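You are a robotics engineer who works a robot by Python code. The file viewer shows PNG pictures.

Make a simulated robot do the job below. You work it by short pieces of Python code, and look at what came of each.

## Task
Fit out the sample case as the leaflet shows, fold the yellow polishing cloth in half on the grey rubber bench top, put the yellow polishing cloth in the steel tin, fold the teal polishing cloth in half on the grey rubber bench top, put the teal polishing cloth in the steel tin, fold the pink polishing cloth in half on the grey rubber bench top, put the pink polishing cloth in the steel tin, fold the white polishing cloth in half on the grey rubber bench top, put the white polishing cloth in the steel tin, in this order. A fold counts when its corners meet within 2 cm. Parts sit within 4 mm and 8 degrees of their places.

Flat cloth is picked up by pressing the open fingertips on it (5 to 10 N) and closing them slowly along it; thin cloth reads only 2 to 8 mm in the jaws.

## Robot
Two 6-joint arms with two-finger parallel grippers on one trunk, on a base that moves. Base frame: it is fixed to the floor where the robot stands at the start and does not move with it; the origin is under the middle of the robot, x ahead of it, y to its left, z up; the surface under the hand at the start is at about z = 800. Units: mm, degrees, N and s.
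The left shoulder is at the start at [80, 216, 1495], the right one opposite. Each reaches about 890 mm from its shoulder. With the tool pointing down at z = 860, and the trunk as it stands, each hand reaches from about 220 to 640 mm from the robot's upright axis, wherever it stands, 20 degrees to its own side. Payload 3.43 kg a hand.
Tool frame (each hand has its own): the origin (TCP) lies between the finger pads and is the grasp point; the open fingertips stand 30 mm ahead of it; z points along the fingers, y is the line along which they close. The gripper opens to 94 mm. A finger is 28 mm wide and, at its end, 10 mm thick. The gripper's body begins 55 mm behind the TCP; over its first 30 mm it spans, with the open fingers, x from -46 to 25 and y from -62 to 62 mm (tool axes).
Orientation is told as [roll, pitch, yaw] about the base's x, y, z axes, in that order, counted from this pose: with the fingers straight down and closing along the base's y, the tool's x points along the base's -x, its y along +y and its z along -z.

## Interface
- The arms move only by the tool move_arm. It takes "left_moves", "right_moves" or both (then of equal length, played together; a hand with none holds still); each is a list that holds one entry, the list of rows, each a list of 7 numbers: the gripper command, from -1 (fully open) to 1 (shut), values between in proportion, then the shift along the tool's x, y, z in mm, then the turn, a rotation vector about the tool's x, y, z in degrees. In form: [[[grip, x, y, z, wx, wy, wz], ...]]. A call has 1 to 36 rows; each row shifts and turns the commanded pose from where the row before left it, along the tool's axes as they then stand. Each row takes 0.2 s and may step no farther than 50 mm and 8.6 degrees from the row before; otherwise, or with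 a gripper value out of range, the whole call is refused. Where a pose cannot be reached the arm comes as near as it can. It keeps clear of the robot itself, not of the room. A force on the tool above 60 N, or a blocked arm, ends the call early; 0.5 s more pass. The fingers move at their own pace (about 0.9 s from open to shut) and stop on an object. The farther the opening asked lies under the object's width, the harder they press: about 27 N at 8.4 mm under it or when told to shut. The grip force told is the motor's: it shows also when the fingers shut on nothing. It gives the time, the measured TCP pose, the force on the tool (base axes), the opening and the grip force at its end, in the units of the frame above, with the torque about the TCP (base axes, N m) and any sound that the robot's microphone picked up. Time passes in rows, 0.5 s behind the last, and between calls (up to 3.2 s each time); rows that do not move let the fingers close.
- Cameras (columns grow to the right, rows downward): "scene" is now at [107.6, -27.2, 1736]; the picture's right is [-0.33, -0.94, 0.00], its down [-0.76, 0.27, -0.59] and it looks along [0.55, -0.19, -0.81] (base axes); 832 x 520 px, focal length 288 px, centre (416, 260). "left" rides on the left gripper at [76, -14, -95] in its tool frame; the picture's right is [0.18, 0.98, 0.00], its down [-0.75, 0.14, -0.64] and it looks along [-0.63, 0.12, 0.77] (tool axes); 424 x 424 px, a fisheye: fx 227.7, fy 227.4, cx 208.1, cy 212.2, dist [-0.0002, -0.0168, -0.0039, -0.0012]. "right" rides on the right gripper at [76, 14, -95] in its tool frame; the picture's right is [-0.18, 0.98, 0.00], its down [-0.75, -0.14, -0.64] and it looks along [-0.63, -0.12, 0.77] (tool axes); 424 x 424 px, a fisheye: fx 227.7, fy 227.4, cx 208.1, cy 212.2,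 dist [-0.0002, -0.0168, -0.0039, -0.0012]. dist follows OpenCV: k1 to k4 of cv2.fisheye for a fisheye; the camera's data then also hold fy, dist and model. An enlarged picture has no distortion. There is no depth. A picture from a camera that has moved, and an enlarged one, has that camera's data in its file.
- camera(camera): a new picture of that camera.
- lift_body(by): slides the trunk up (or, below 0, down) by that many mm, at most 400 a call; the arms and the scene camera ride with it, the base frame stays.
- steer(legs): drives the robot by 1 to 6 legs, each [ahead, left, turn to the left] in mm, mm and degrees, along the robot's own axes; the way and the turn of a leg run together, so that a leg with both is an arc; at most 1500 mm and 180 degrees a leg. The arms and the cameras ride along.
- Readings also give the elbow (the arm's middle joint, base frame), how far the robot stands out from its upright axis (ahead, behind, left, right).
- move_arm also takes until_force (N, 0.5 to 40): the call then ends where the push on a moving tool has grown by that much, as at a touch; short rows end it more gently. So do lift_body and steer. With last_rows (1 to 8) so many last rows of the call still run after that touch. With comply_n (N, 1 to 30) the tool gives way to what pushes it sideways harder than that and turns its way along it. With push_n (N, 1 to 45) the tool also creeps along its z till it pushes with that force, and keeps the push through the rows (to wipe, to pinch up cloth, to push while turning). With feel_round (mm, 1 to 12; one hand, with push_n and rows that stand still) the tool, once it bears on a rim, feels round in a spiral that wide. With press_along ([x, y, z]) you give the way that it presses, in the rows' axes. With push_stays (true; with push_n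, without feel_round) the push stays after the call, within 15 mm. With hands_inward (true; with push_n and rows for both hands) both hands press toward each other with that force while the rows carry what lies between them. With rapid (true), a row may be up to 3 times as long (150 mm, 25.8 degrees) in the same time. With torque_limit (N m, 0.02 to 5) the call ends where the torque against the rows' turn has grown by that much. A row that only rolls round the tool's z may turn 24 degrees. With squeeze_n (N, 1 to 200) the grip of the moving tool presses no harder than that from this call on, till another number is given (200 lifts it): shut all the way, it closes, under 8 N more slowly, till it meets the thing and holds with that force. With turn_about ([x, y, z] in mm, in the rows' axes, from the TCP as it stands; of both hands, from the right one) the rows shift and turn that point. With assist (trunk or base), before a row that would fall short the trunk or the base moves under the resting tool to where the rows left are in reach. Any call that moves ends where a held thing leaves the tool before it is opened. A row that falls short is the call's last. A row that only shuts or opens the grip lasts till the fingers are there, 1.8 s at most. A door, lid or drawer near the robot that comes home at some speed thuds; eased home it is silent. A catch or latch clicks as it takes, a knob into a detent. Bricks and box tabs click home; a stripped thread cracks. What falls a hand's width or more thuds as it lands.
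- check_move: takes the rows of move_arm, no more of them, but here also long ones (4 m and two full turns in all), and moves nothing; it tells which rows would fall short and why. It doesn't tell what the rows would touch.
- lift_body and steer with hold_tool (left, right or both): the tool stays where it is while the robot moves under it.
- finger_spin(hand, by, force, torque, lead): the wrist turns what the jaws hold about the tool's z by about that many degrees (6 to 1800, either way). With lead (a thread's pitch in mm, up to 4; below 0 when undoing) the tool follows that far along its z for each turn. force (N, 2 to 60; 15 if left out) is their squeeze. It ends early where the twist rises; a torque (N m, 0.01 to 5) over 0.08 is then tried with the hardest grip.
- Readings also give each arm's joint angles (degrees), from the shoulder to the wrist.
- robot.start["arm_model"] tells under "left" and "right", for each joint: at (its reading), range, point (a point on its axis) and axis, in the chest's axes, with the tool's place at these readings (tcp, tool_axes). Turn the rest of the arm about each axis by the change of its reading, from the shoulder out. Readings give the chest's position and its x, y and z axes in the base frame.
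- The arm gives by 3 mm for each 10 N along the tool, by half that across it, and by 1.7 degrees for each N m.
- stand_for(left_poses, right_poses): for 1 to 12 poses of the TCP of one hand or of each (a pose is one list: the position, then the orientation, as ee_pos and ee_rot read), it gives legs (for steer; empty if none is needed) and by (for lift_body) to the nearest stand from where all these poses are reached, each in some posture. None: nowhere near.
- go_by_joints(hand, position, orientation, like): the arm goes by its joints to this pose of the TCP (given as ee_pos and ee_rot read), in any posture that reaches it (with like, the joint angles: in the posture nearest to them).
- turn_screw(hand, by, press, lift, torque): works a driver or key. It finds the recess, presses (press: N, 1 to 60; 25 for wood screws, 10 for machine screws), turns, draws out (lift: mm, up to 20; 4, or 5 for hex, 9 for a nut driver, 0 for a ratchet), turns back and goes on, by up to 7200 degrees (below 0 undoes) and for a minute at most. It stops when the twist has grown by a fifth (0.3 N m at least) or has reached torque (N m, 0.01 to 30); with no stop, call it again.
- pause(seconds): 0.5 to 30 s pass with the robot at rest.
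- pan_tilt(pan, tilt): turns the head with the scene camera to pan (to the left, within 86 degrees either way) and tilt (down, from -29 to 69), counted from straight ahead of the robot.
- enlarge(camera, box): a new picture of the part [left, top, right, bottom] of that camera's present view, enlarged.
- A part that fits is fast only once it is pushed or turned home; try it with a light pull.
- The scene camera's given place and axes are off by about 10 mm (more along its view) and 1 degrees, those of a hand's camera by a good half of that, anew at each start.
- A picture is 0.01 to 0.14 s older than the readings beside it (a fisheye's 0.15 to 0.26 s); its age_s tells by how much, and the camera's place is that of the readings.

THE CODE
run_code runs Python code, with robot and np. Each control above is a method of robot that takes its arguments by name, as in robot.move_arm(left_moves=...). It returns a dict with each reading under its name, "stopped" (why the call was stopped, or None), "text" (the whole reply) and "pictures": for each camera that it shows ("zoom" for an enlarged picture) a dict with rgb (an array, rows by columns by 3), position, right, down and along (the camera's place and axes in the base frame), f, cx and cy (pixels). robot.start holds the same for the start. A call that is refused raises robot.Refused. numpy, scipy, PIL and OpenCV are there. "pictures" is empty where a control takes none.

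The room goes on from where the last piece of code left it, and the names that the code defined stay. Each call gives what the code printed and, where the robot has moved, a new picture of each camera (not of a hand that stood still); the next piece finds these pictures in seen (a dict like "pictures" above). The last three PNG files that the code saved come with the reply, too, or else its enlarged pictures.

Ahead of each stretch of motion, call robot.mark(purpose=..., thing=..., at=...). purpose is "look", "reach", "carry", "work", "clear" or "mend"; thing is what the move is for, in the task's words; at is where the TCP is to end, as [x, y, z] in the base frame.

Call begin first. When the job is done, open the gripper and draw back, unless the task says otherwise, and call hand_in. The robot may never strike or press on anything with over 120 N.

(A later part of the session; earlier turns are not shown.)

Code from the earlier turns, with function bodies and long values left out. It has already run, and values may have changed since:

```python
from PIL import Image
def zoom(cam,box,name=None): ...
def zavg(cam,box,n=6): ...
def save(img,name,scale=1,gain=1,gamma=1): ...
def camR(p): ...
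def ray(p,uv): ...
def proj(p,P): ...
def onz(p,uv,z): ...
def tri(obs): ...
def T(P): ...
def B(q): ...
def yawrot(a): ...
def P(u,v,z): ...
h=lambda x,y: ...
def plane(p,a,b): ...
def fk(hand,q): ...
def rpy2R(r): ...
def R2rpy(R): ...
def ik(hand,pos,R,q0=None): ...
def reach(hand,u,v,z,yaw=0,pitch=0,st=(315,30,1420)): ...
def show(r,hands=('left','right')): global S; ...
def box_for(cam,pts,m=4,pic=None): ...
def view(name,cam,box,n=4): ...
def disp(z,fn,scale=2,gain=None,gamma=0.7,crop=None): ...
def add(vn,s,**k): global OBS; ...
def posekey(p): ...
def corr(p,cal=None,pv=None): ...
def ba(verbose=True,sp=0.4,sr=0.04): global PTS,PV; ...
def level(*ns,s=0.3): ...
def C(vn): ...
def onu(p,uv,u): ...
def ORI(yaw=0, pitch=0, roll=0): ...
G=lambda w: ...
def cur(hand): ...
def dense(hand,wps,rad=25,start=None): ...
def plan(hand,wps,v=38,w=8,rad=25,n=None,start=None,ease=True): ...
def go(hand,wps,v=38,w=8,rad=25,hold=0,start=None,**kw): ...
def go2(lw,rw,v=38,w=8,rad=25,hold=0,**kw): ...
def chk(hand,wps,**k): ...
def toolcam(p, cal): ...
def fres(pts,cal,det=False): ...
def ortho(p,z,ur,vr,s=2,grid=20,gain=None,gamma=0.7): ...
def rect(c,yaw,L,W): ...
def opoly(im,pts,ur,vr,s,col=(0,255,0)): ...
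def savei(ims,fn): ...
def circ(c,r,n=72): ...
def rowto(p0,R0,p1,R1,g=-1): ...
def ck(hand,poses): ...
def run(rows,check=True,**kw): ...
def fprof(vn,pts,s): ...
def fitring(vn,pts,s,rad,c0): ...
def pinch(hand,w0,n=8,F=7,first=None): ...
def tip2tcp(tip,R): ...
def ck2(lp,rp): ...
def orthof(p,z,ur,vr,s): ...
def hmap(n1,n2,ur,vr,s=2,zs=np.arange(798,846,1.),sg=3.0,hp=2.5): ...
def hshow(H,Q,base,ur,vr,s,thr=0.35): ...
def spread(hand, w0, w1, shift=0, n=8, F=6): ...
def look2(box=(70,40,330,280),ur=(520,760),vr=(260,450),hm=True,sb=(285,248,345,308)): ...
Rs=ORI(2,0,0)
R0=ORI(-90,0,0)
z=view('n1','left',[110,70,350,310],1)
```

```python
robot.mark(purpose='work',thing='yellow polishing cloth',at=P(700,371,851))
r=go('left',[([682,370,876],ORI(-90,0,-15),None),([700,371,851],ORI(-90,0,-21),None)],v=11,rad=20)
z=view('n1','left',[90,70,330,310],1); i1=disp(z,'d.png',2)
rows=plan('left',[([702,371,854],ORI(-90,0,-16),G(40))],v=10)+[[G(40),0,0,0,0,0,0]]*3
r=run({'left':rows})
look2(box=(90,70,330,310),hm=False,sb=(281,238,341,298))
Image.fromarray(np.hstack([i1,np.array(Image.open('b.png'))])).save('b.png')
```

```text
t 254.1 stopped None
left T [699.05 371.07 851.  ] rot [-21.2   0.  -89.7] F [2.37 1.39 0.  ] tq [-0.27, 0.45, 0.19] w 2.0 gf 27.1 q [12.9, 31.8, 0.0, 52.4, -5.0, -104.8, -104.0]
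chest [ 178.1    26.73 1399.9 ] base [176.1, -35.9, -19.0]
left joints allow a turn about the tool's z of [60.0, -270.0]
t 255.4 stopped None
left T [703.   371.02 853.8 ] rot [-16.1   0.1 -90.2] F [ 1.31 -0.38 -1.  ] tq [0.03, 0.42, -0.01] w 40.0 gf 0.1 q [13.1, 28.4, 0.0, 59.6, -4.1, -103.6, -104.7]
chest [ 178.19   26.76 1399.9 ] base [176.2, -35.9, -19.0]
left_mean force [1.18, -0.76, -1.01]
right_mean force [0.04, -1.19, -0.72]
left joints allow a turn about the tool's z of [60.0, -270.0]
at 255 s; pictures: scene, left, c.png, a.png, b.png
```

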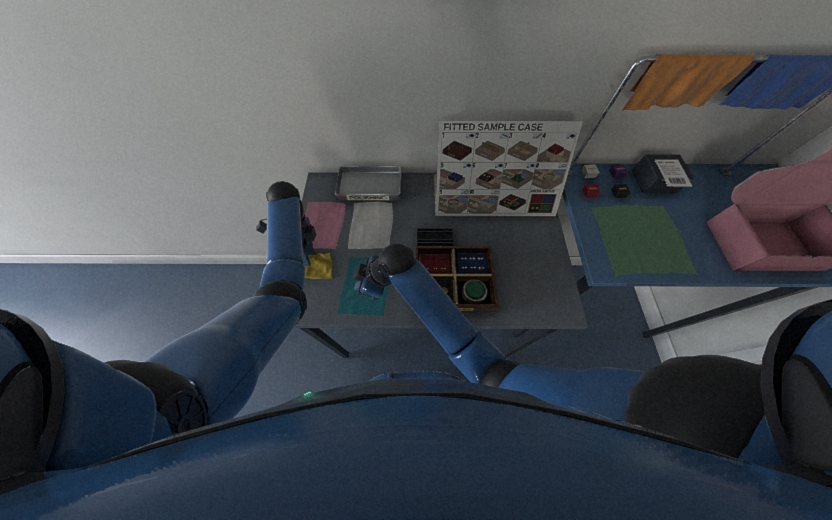

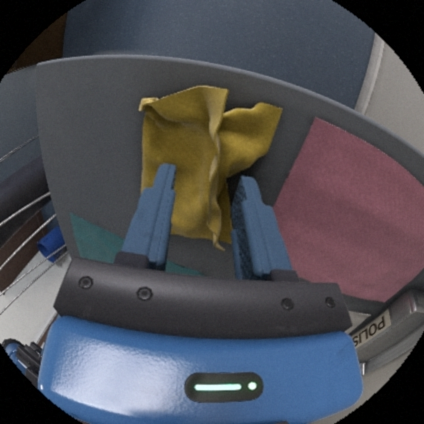

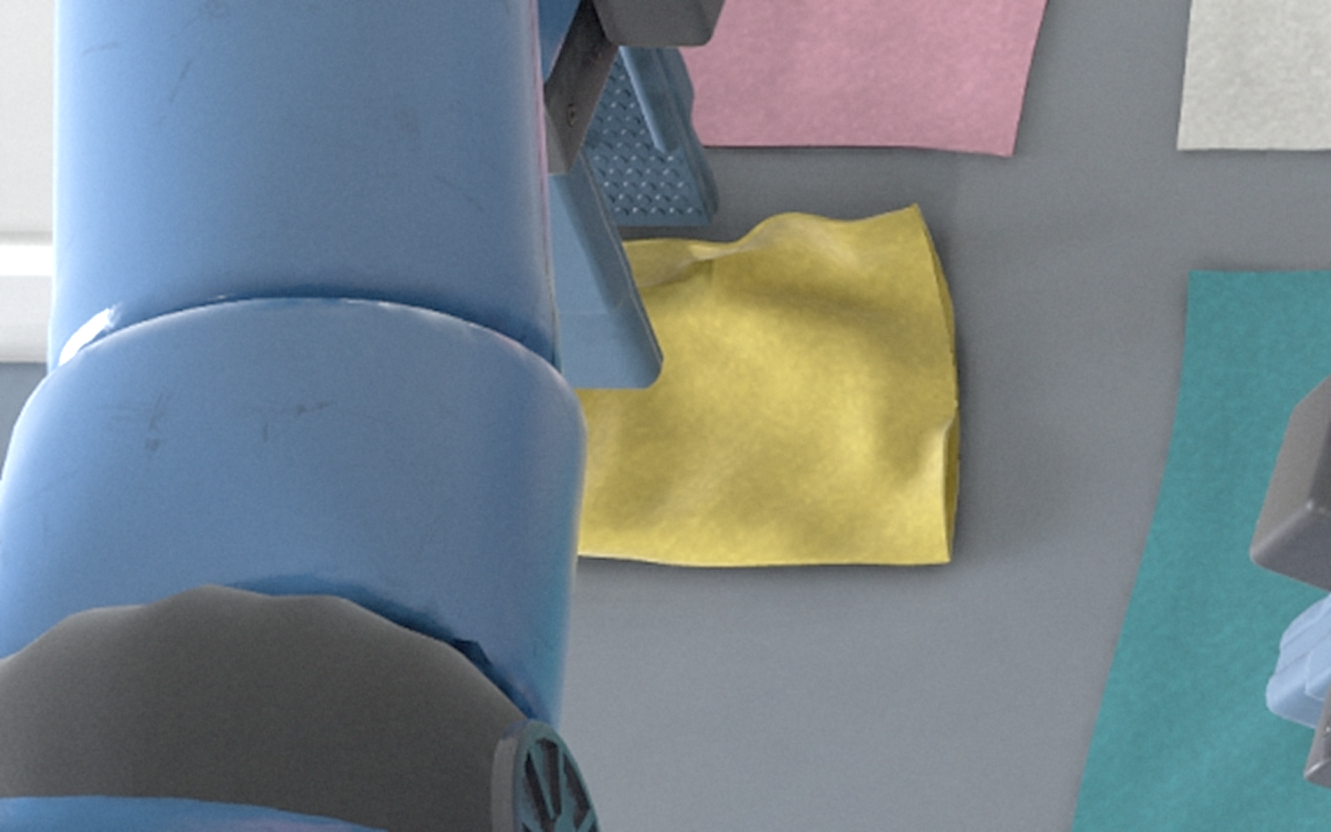

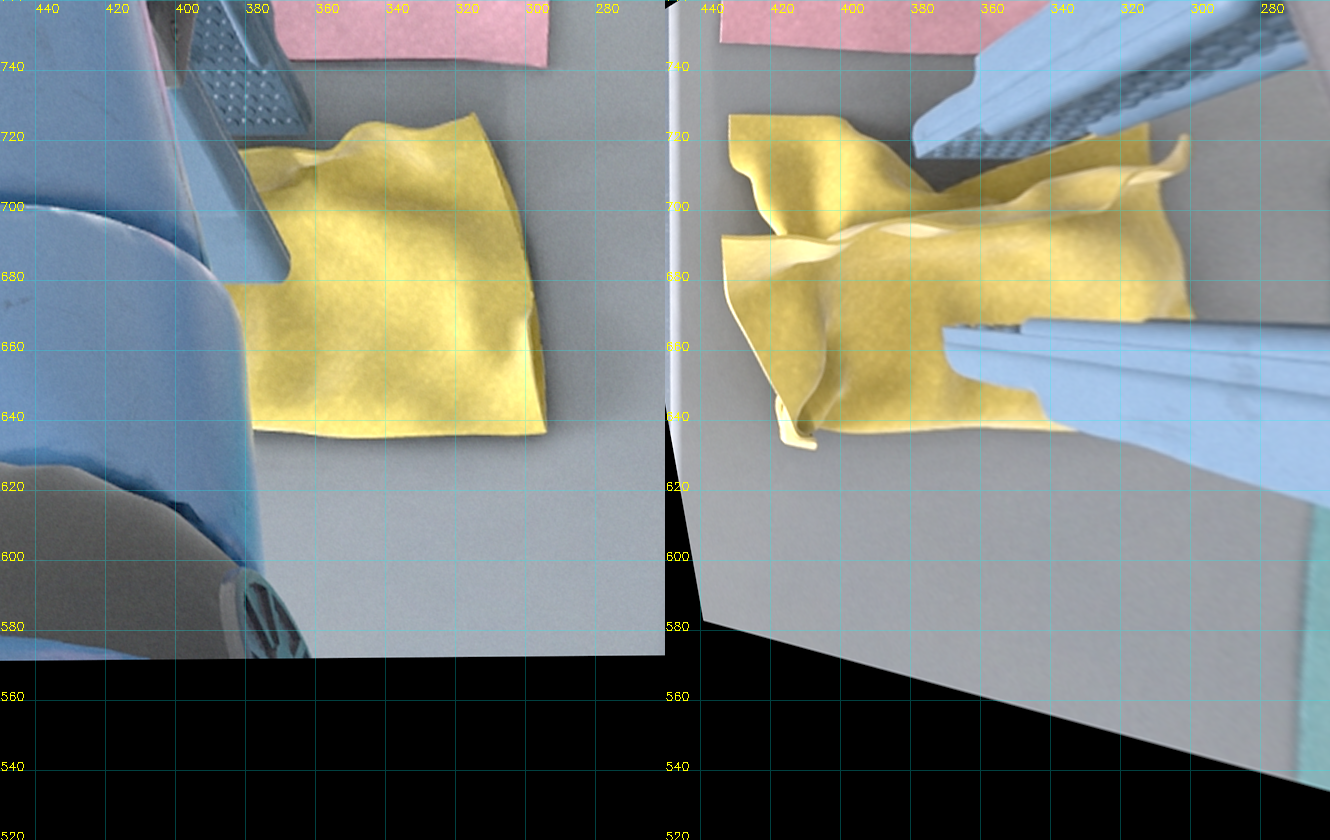

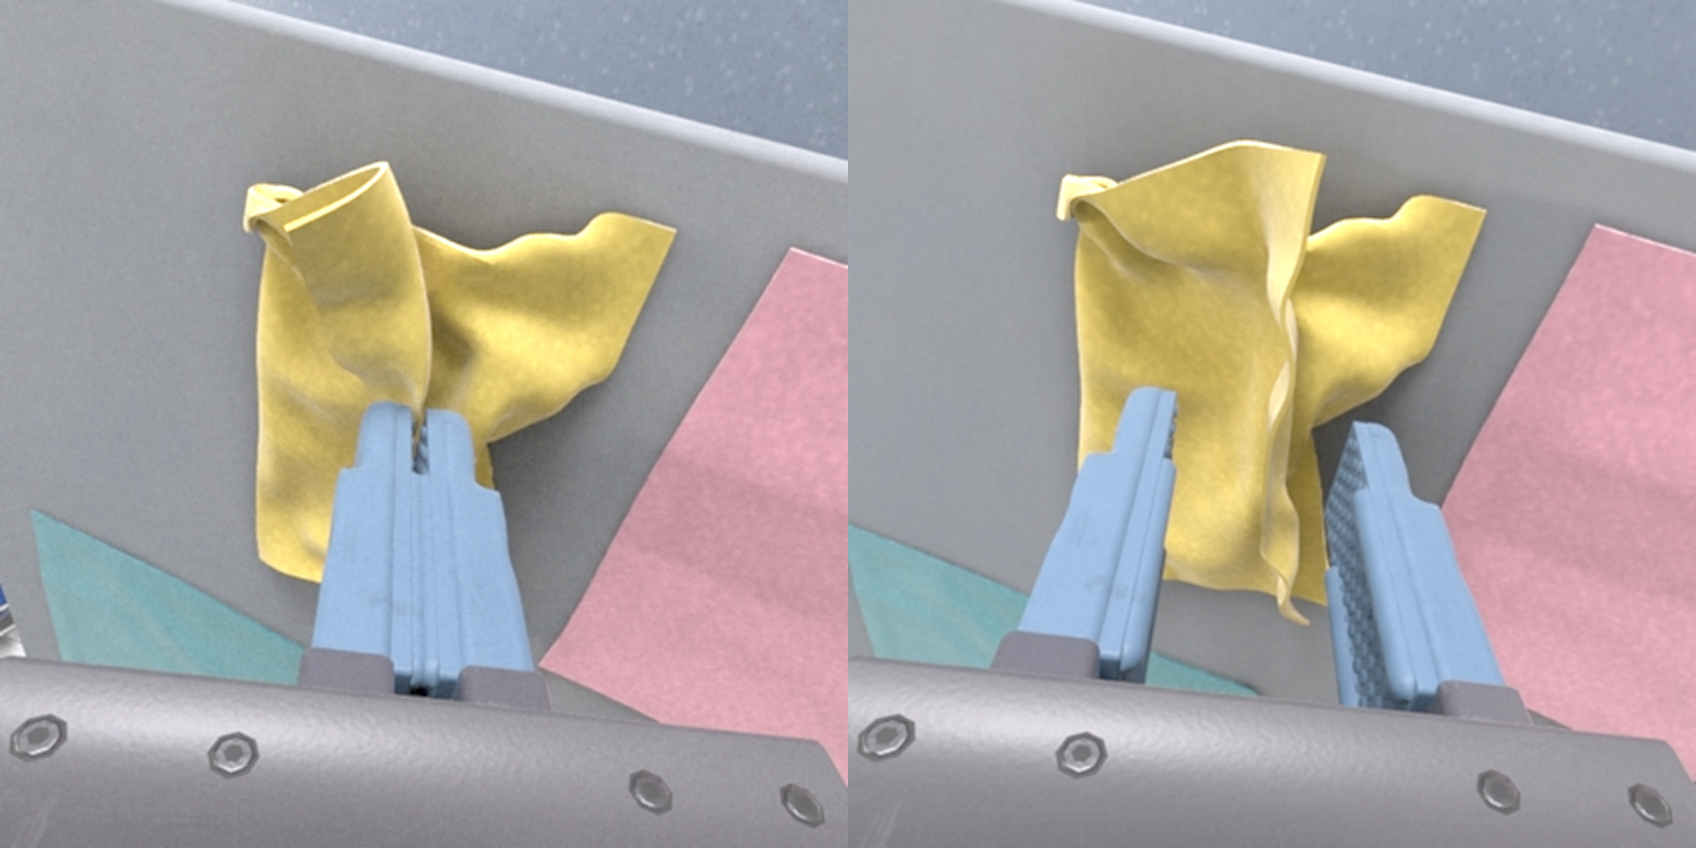

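```python
z=view('n1','left',[110,60,310,270],3); i1=disp(z,'a.png',2)
z=view('n2','right',[120,130,270,230],3); i1=disp(z,'b.png',2)
z=view('n3','scene',[298,246,342,286],3); i3=disp(z,'c.png',1.6)
```

```text
at 255 s; pictures: a.png, b.png, c.png
```

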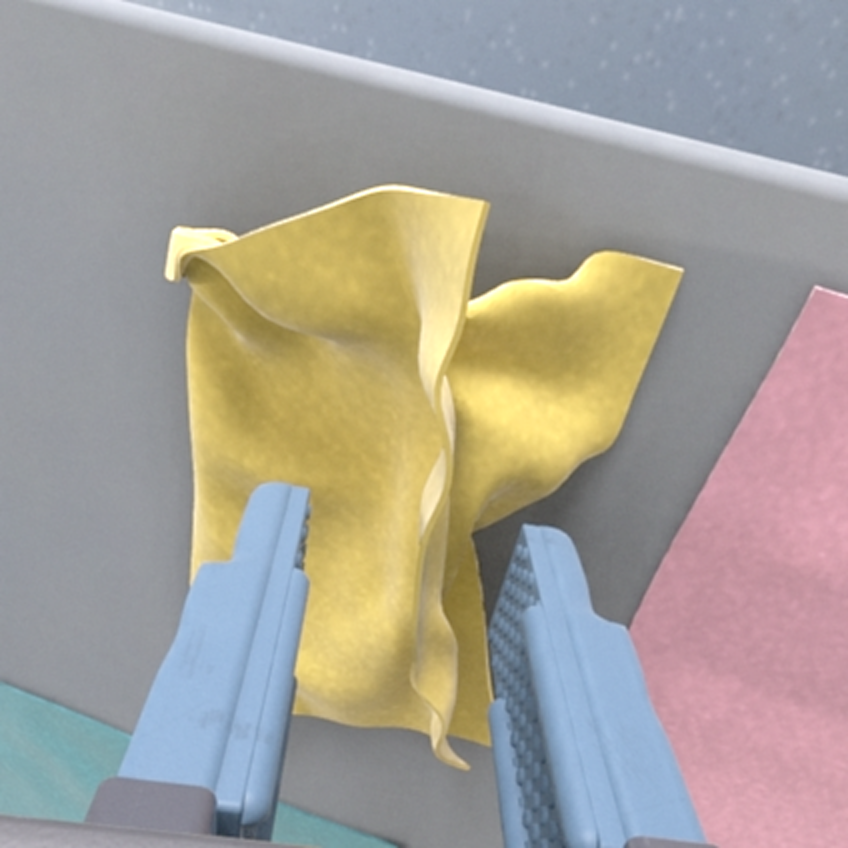

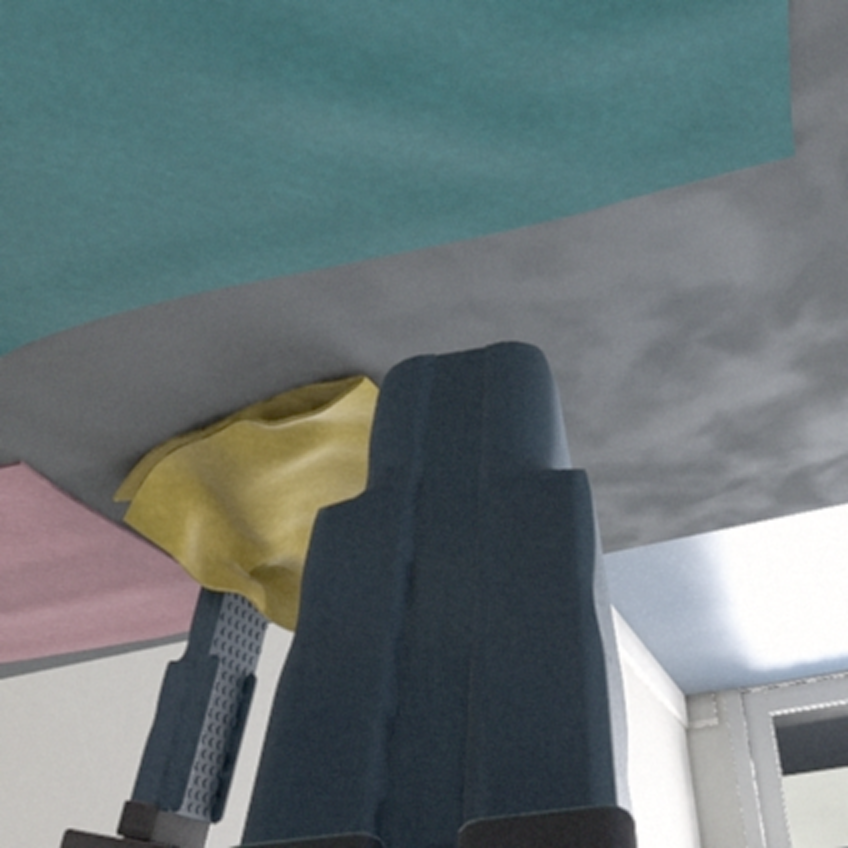

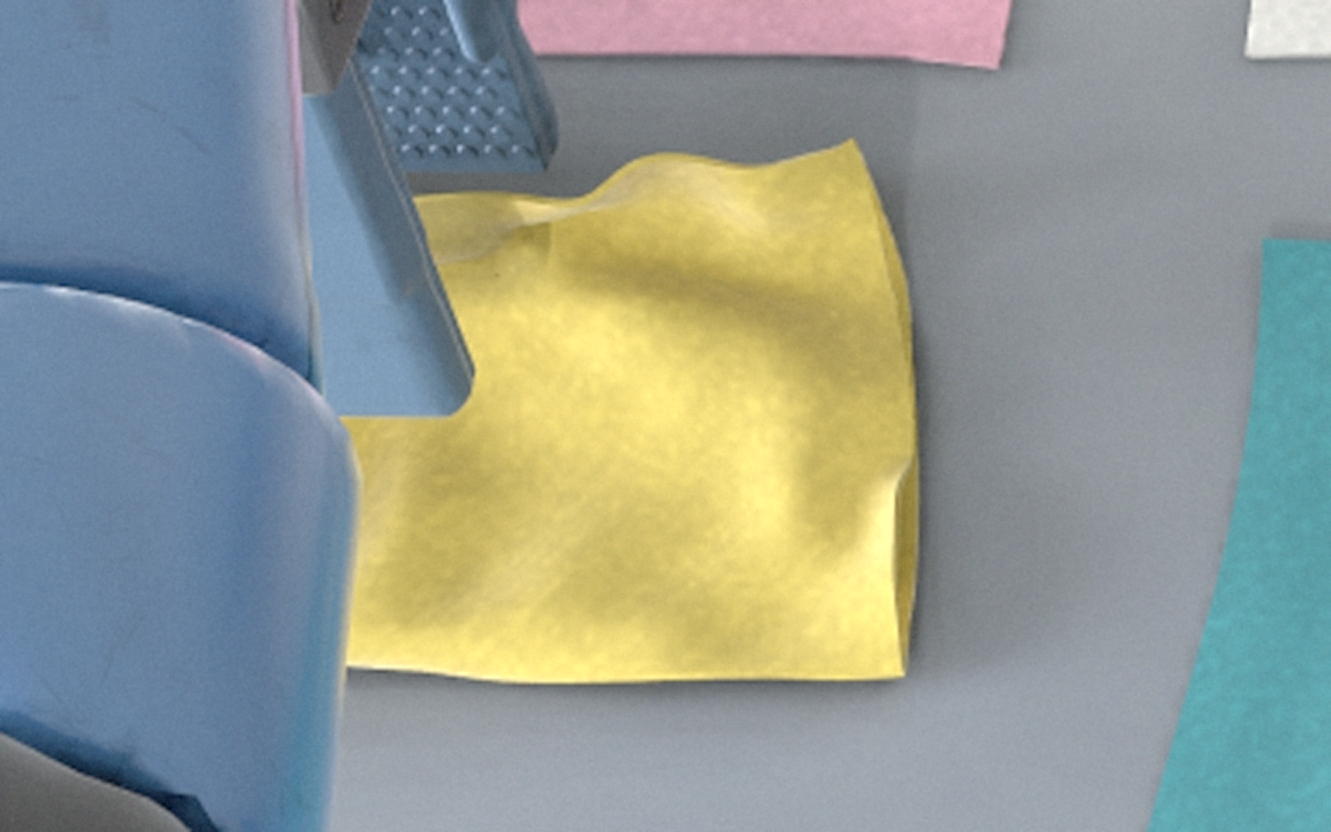

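```python
c1,c2,c3=C('n1'),C('n2'),C('n3')
print(T(c1['position']))
Pp,e=tri([(c1,np.array((468,768))/2),(c2,np.array((124,519))/2),(c3,np.array((852,140))/1.6)]); print('Bm',T(Pp).round(1),np.round(e,1))
print('C',T(onz(c2,np.array((114,502))/2,802)).round(1),'D',T(onz(c1,np.array((683,268))/2,803)).round(1))
for zz in (815,820,825,830,835,840,845):
    a=T(onz(c1,np.array((488,203))/2,zz)); b=T(onz(c1,np.array((388,186))/2,zz)); print(zz,a.round(1),b.round(1),np.linalg.norm(a-[636,414,805]).round(1))
for nm,a,b in [('mid',(445,450),(420,197))]:
    for zz in (820,825,830,835,840):
        print(zz,T(onz(c1,np.array(a)/2,zz)).round(1),T(onz(c3,np.array(b)/1.6,zz)).round(1))
```

```text
[715.85 452.1  948.6 ]
Bm [721.4 311.8 816.8] [0.9 0.5 0.7]
C [736.5 326.6 802. ] D [727.2 431.4 803. ]
815 [693.9 434.9 815. ] [677.2 433.6 815. ] 62.3
820 [694.7 435.5 820. ] [678.7 434.3 820. ] 64.3
825 [695.5 436.1 825. ] [680.1 435.  825. ] 66.6
830 [696.4 436.8 830. ] [681.6 435.7 830. ] 69.2
835 [697.2 437.4 835. ] [683.  436.3 835. ] 72.1
840 [698.  438.1 840. ] [684.5 437.  840. ] 75.2
845 [698.8 438.7 845. ] [685.9 437.7 845. ] 78.5
820 [696.8 395.2 820. ] [709.6 374.9 820. ]
825 [697.6 397.4 825. ] [707.  372.8 825. ]
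830 [698.3 399.6 830. ] [704.4 370.6 830. ]
835 [699.  401.8 835. ] [701.7 368.5 835. ]
840 [699.8 404.  840. ] [699.1 366.4 840. ]
at 255 s; pictures: none, as the robot has not moved
```

```python
def nf(N,roll,w,yaw=-90):
    R=ORI(yaw,0,roll); return (T(B(np.array(N,float))-R@np.array([0,-w/2,30.])),R,G(w))
wp=[nf([668,402,833],-2,40),nf([670,414,816],6,40),nf([700,415,809],8,40)]
print([w[0].round() for w in wp])
robot.mark(purpose='work',thing='yellow polishing cloth',at=P(*wp[-1][0]))
r=go('left',wp,v=10,w=5,rad=10,hold=1)
z=view('n1','left',[70,90,310,300],2); i1=disp(z,'a.png',2)
z=view('n2','right',[120,130,270,230],2); i1=disp(z,'b.png',2)
z=view('n3','scene',[288,246,342,286],2); i3=disp(z,'c.png',1.6)
```

```text
[array([689., 402., 862.]), array([687., 414., 848.]), array([716., 415., 841.])]
t 257.5 stopped None
left T [715.61 415.62 842.  ] rot [  8.   -0.2 -90.2] F [ 1.32 -0.69 -1.1 ] tq [0.11, 0.02, 0.13] w 40.0 gf 0.1 q [20.8, 17.9, 0.0, 74.9, 3.1, -85.5, -112.0]
chest [ 178.1    26.73 1399.9 ] base [176.1, -35.9, -19.0]
left joints allow a turn about the tool's z of [60.0, -280.0]
at 258 s; pictures: scene, left, a.png, b.png, c.png
```

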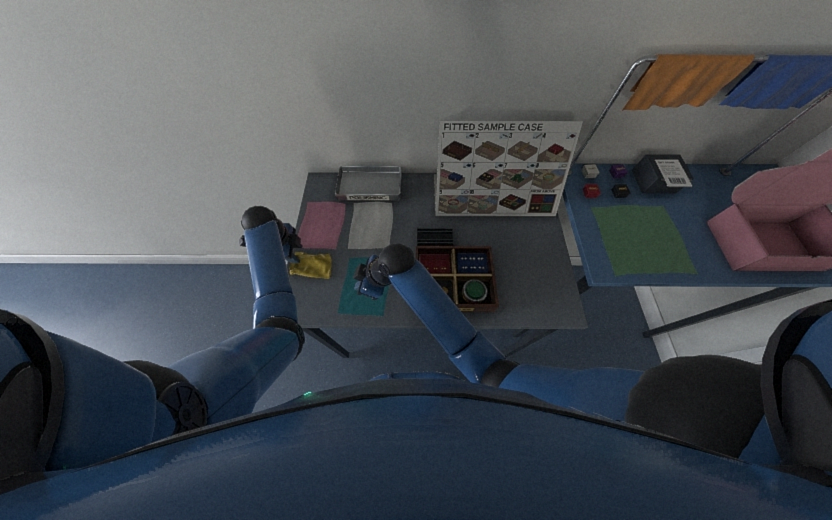

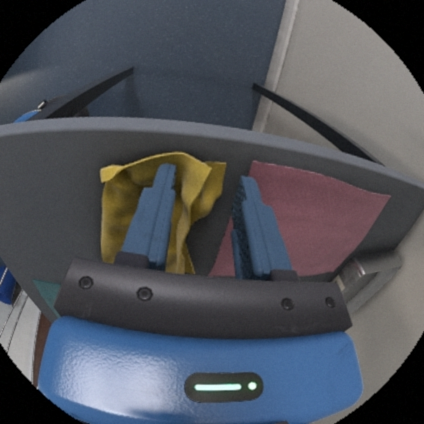

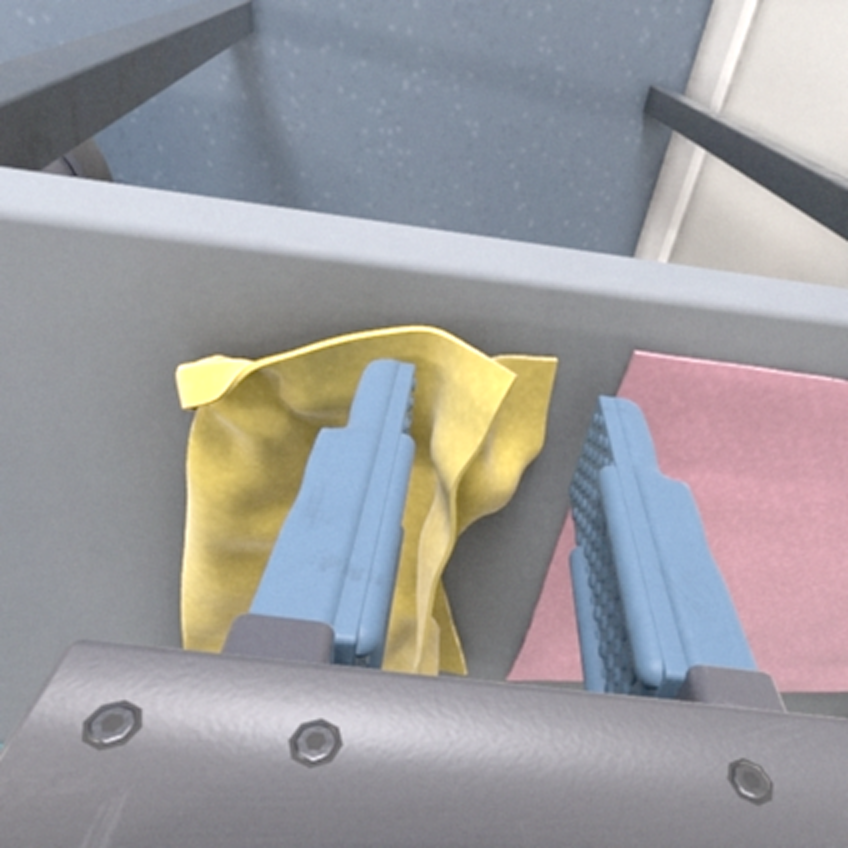

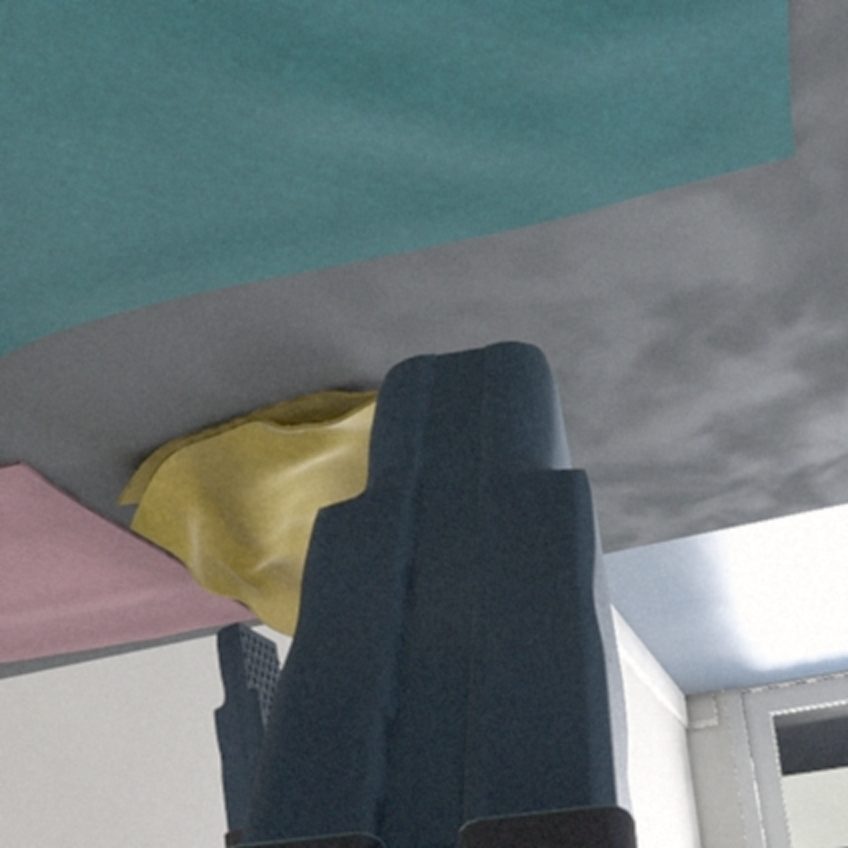

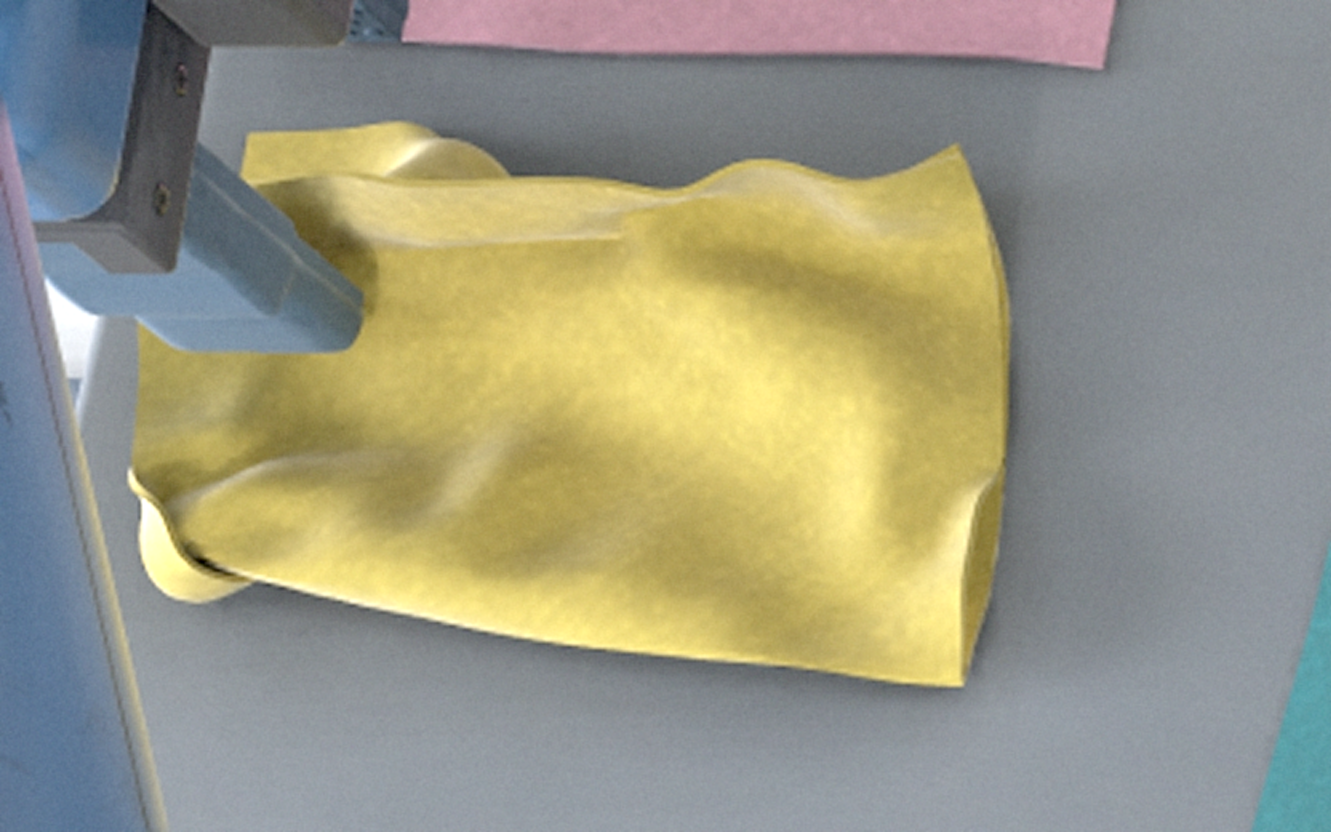

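```python
cA=C('n1')
robot.mark(purpose='work',thing='yellow polishing cloth',at=P(690,392,872))
r=go('left',[nf([698,415,828],6,40),([692,394,878],ORI(-90,0,0),G(20))],v=16,rad=12,hold=1)
z=view('o1','left',[90,70,310,290],3); i1=disp(z,'a.png',2)
z=view('o2','right',[120,130,270,230],2); 
z=view('o3','scene',[288,246,342,286],3); i3=disp(z,'c.png',1.6)
ur=(610,760);vr=(280,460)
savei([ortho(C('o3'),806,ur,vr,4),ortho(C('o1'),806,ur,vr,4)],'b.png')
```

```text
t 259.1 stopped None
left T [691.48 393.32 877.3 ] rot [  0.2   0.3 -89.7] F [ 1.29  0.26 -0.3 ] tq [0.06, 0.18, 0.13] w 19.9 gf 0.1 q [17.8, 17.0, 0.0, 82.9, -0.3, -99.6, -108.6]
chest [ 178.19   26.76 1399.9 ] base [176.1, -35.9, -19.0]
left joints allow a turn about the tool's z of [60.0, -280.0]
at 259 s; pictures: scene, left, a.png, c.png, b.png
```

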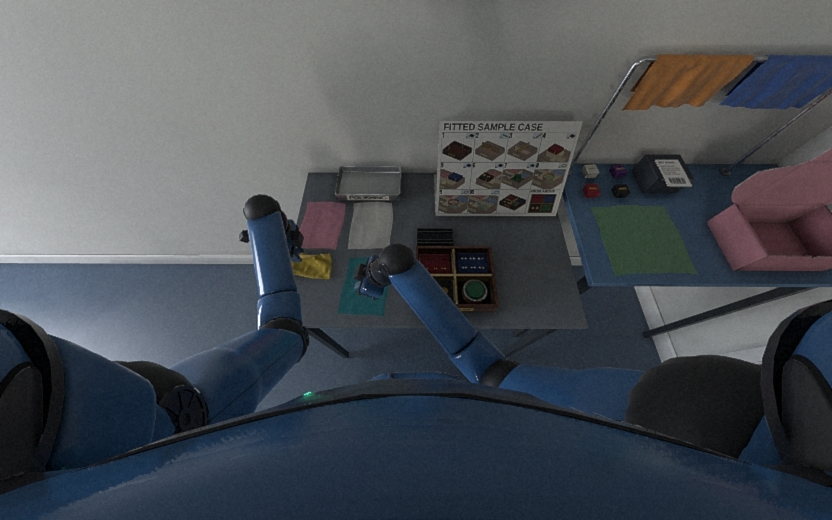

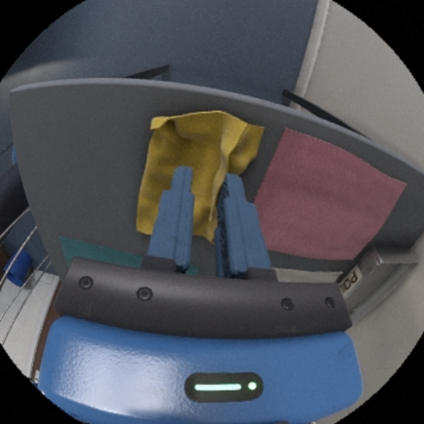

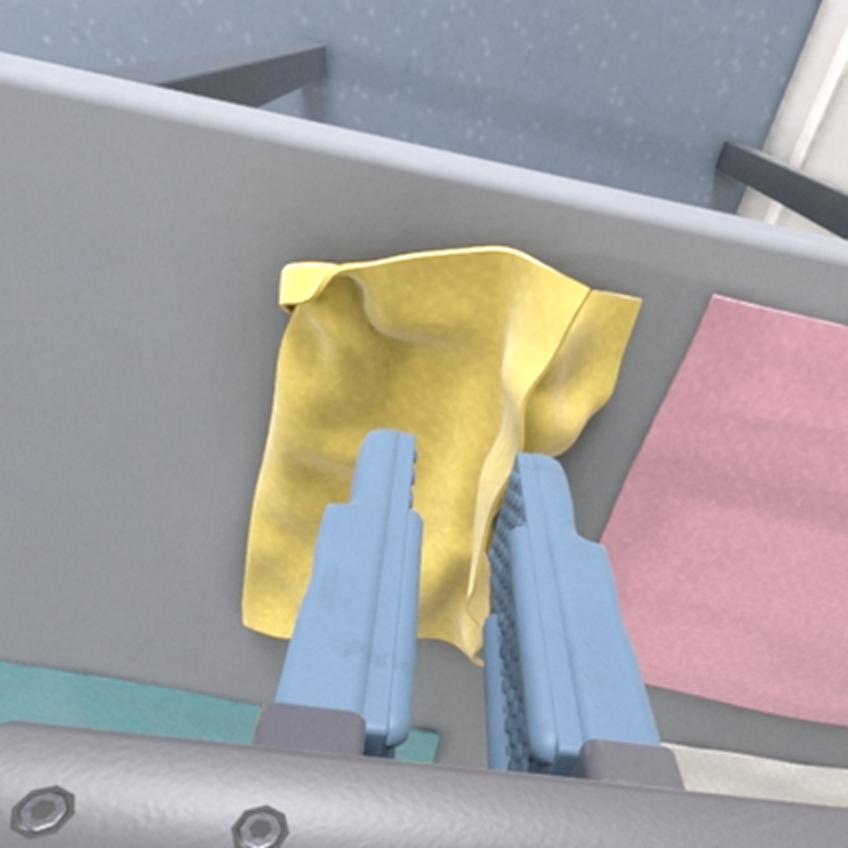

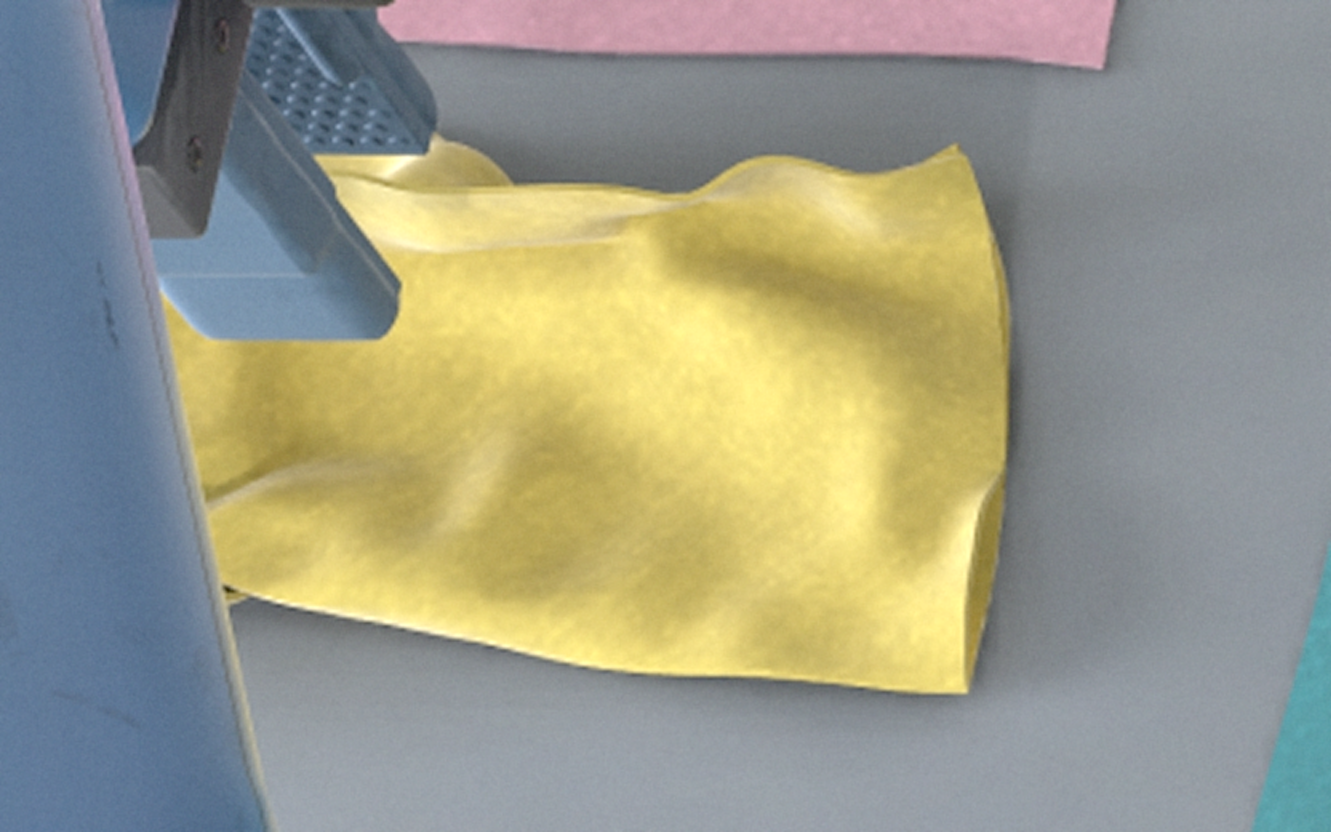

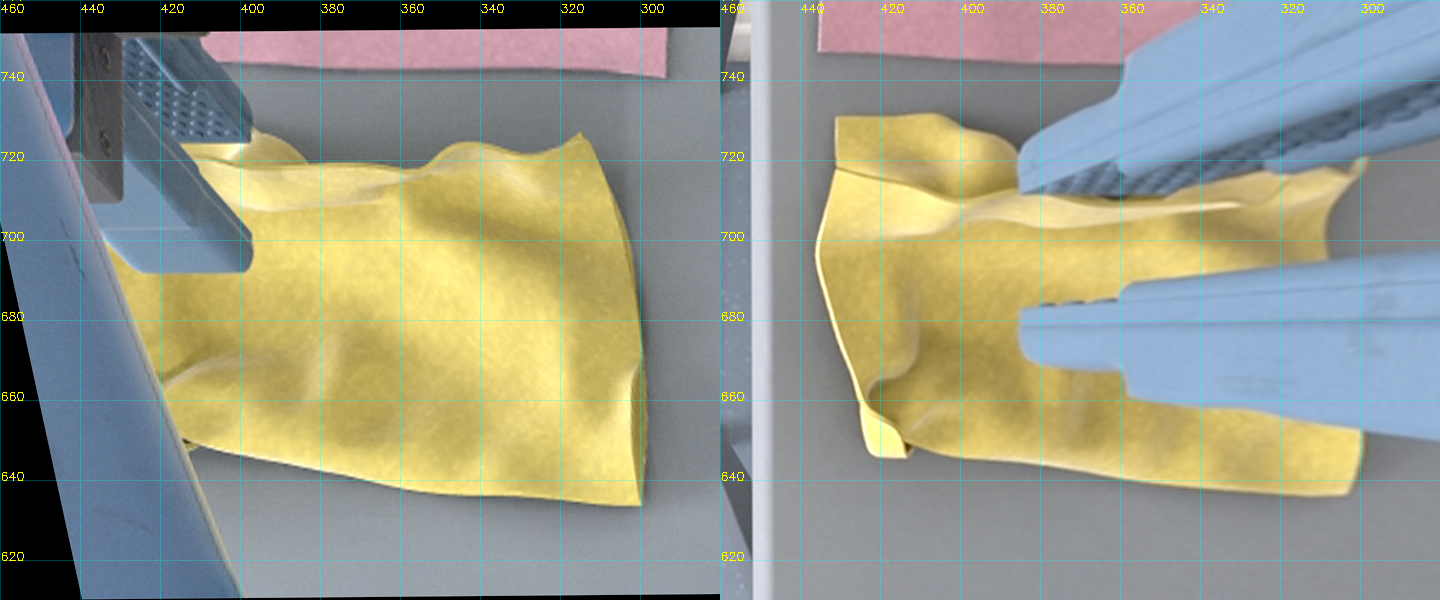

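```python
Pp,e=tri([(cA,np.array((515,376))/2),(C('o1'),np.array((588,290))/2)]); print('A',T(Pp).round(1),e)
robot.mark(purpose='work',thing='yellow polishing cloth',at=P(704,419,834))
r=go('left',[([686,417,862],R0,G(6)),([686,419,840],R0,G(6))],v=16,rad=10)
r=spread('left',6,42,shift=18,n=7,F=6)
z=view('n1','left',[70,90,310,300],1); i1=disp(z,'d.png',2)
r=go('left',[([704,419,862],R0,G(40)),([686,372,880],R0,G(8))],v=20,rad=15,hold=1)
z=view('o1','left',[90,50,330,290],3); i2=disp(z,'a.png',2)
z=view('o2','right',[120,130,270,230],2); i3=disp(z,'c.png',2)
z=view('o3','scene',[288,246,342,286],3)
savei([i1,i2],'a.png')
savei([ortho(C('o3'),806,ur,vr,4),ortho(C('o1'),806,ur,vr,4)],'b.png')
```

```text
A [717.2 433.9 818. ] [2.784342300548798, 2.784342300548744]
t 260.5 stopped None
left T [686.81 419.61 840.7 ] rot [  0.1  -0.2 -90.2] F [ 0.5  -0.78  0.5 ] tq [0.1, -0.04, 0.07] w 5.7 gf 0.1 q [21.3, 18.1, 0.0, 74.8, 0.2, -92.8, -112.4]
chest [ 178.19   26.76 1399.9 ] base [176.1, -35.9, -19.0]
left joints allow a turn about the tool's z of [60.0, -280.0]
t 263.2 stopped None
left T [704.21 419.45 833.5 ] rot [  0.   -0.2 -90.2] F [-1.64 -1.34  3.7 ] tq [0.14, -0.12, 0.01] w 41.0 gf 0.0 q [20.5, 21.3, 0.0, 68.7, 0.2, -90.0, -111.7]
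chest [ 177.7    26.37 1399.9 ] base [176.2, -35.9, -19.1]
left joints allow a turn about the tool's z of [60.0, -280.0]
t 264.5 stopped None
left T [685.74 371.65 878.4 ] rot [  0.3   0.4 -90.2] F [-0.71 -0.68 -0.4 ] tq [0.12, -0.16, -0.01] w 8.8 gf 0.1 q [15.5, 15.0, 0.0, 85.9, -0.3, -100.5, -106.6]
chest [ 178.04   26.6  1399.9 ] base [176.1, -35.9, -19.0]
left joints allow a turn about the tool's z of [60.0, -270.0]
at 264 s; pictures: scene, left, c.png, a.png, b.png
```

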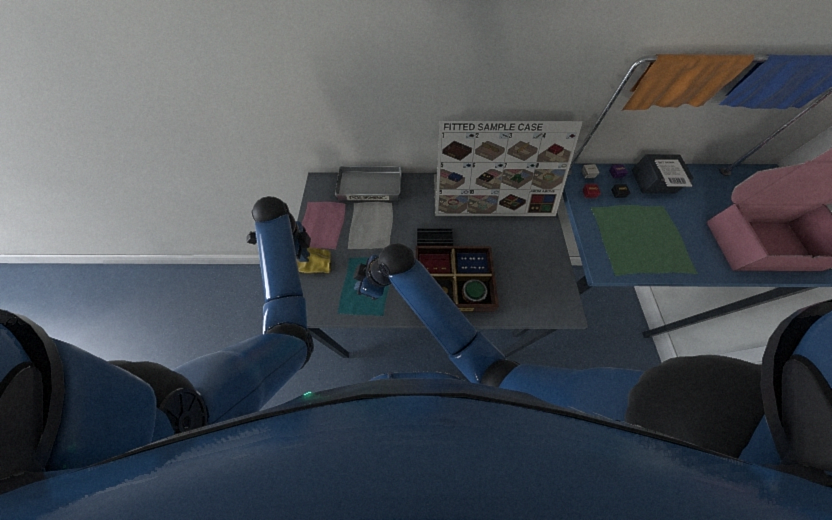

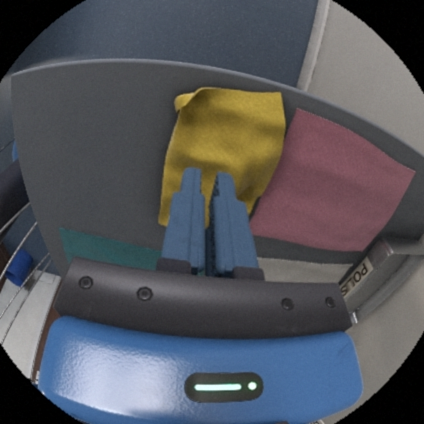

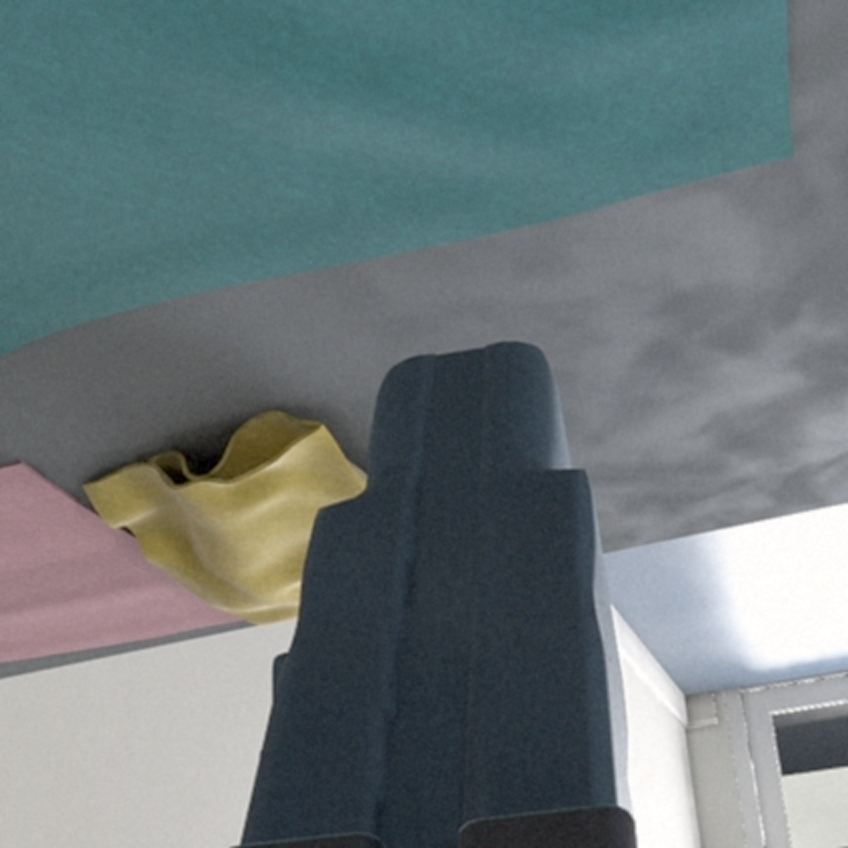

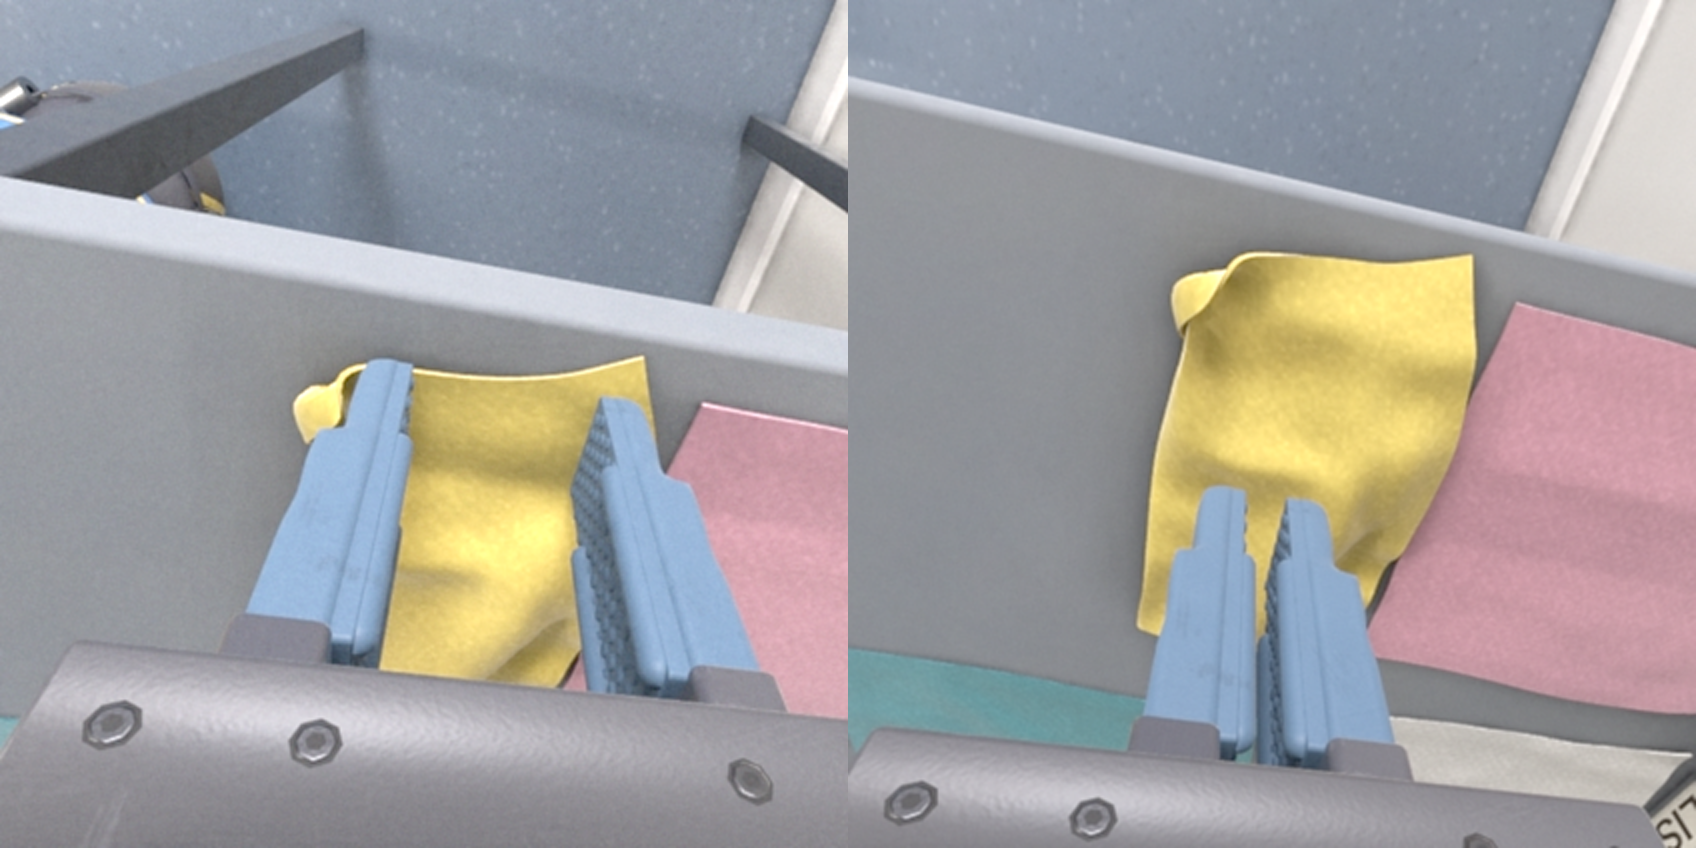

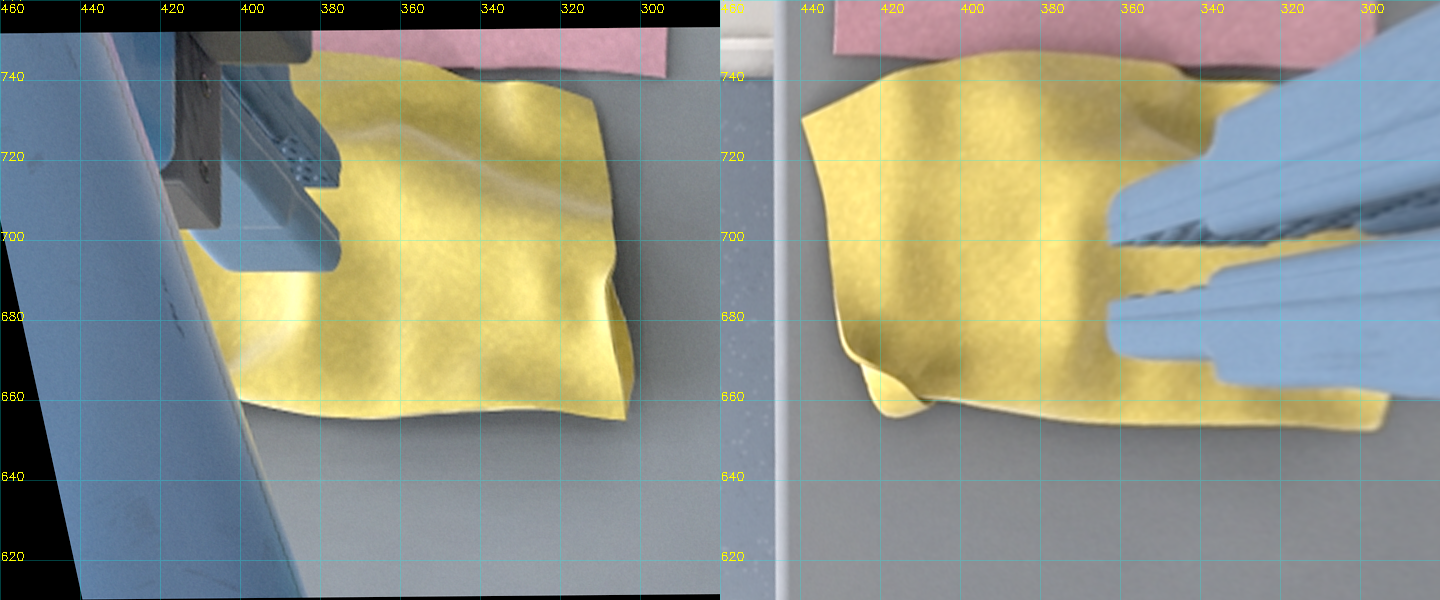

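```python
z=view('o2','right',[140,165,200,215],6); i3=disp(z,'a.png',2,gamma=0.55)
z=view('o4','left',[250,70,310,130],6); i3=disp(z,'b.png',2,gamma=0.55)
z=view('o3','scene',[310,244,340,278],6); disp(z,'c.png',1.5,gamma=0.55)
```

```text
at 264 s; pictures: a.png, b.png, c.png
```

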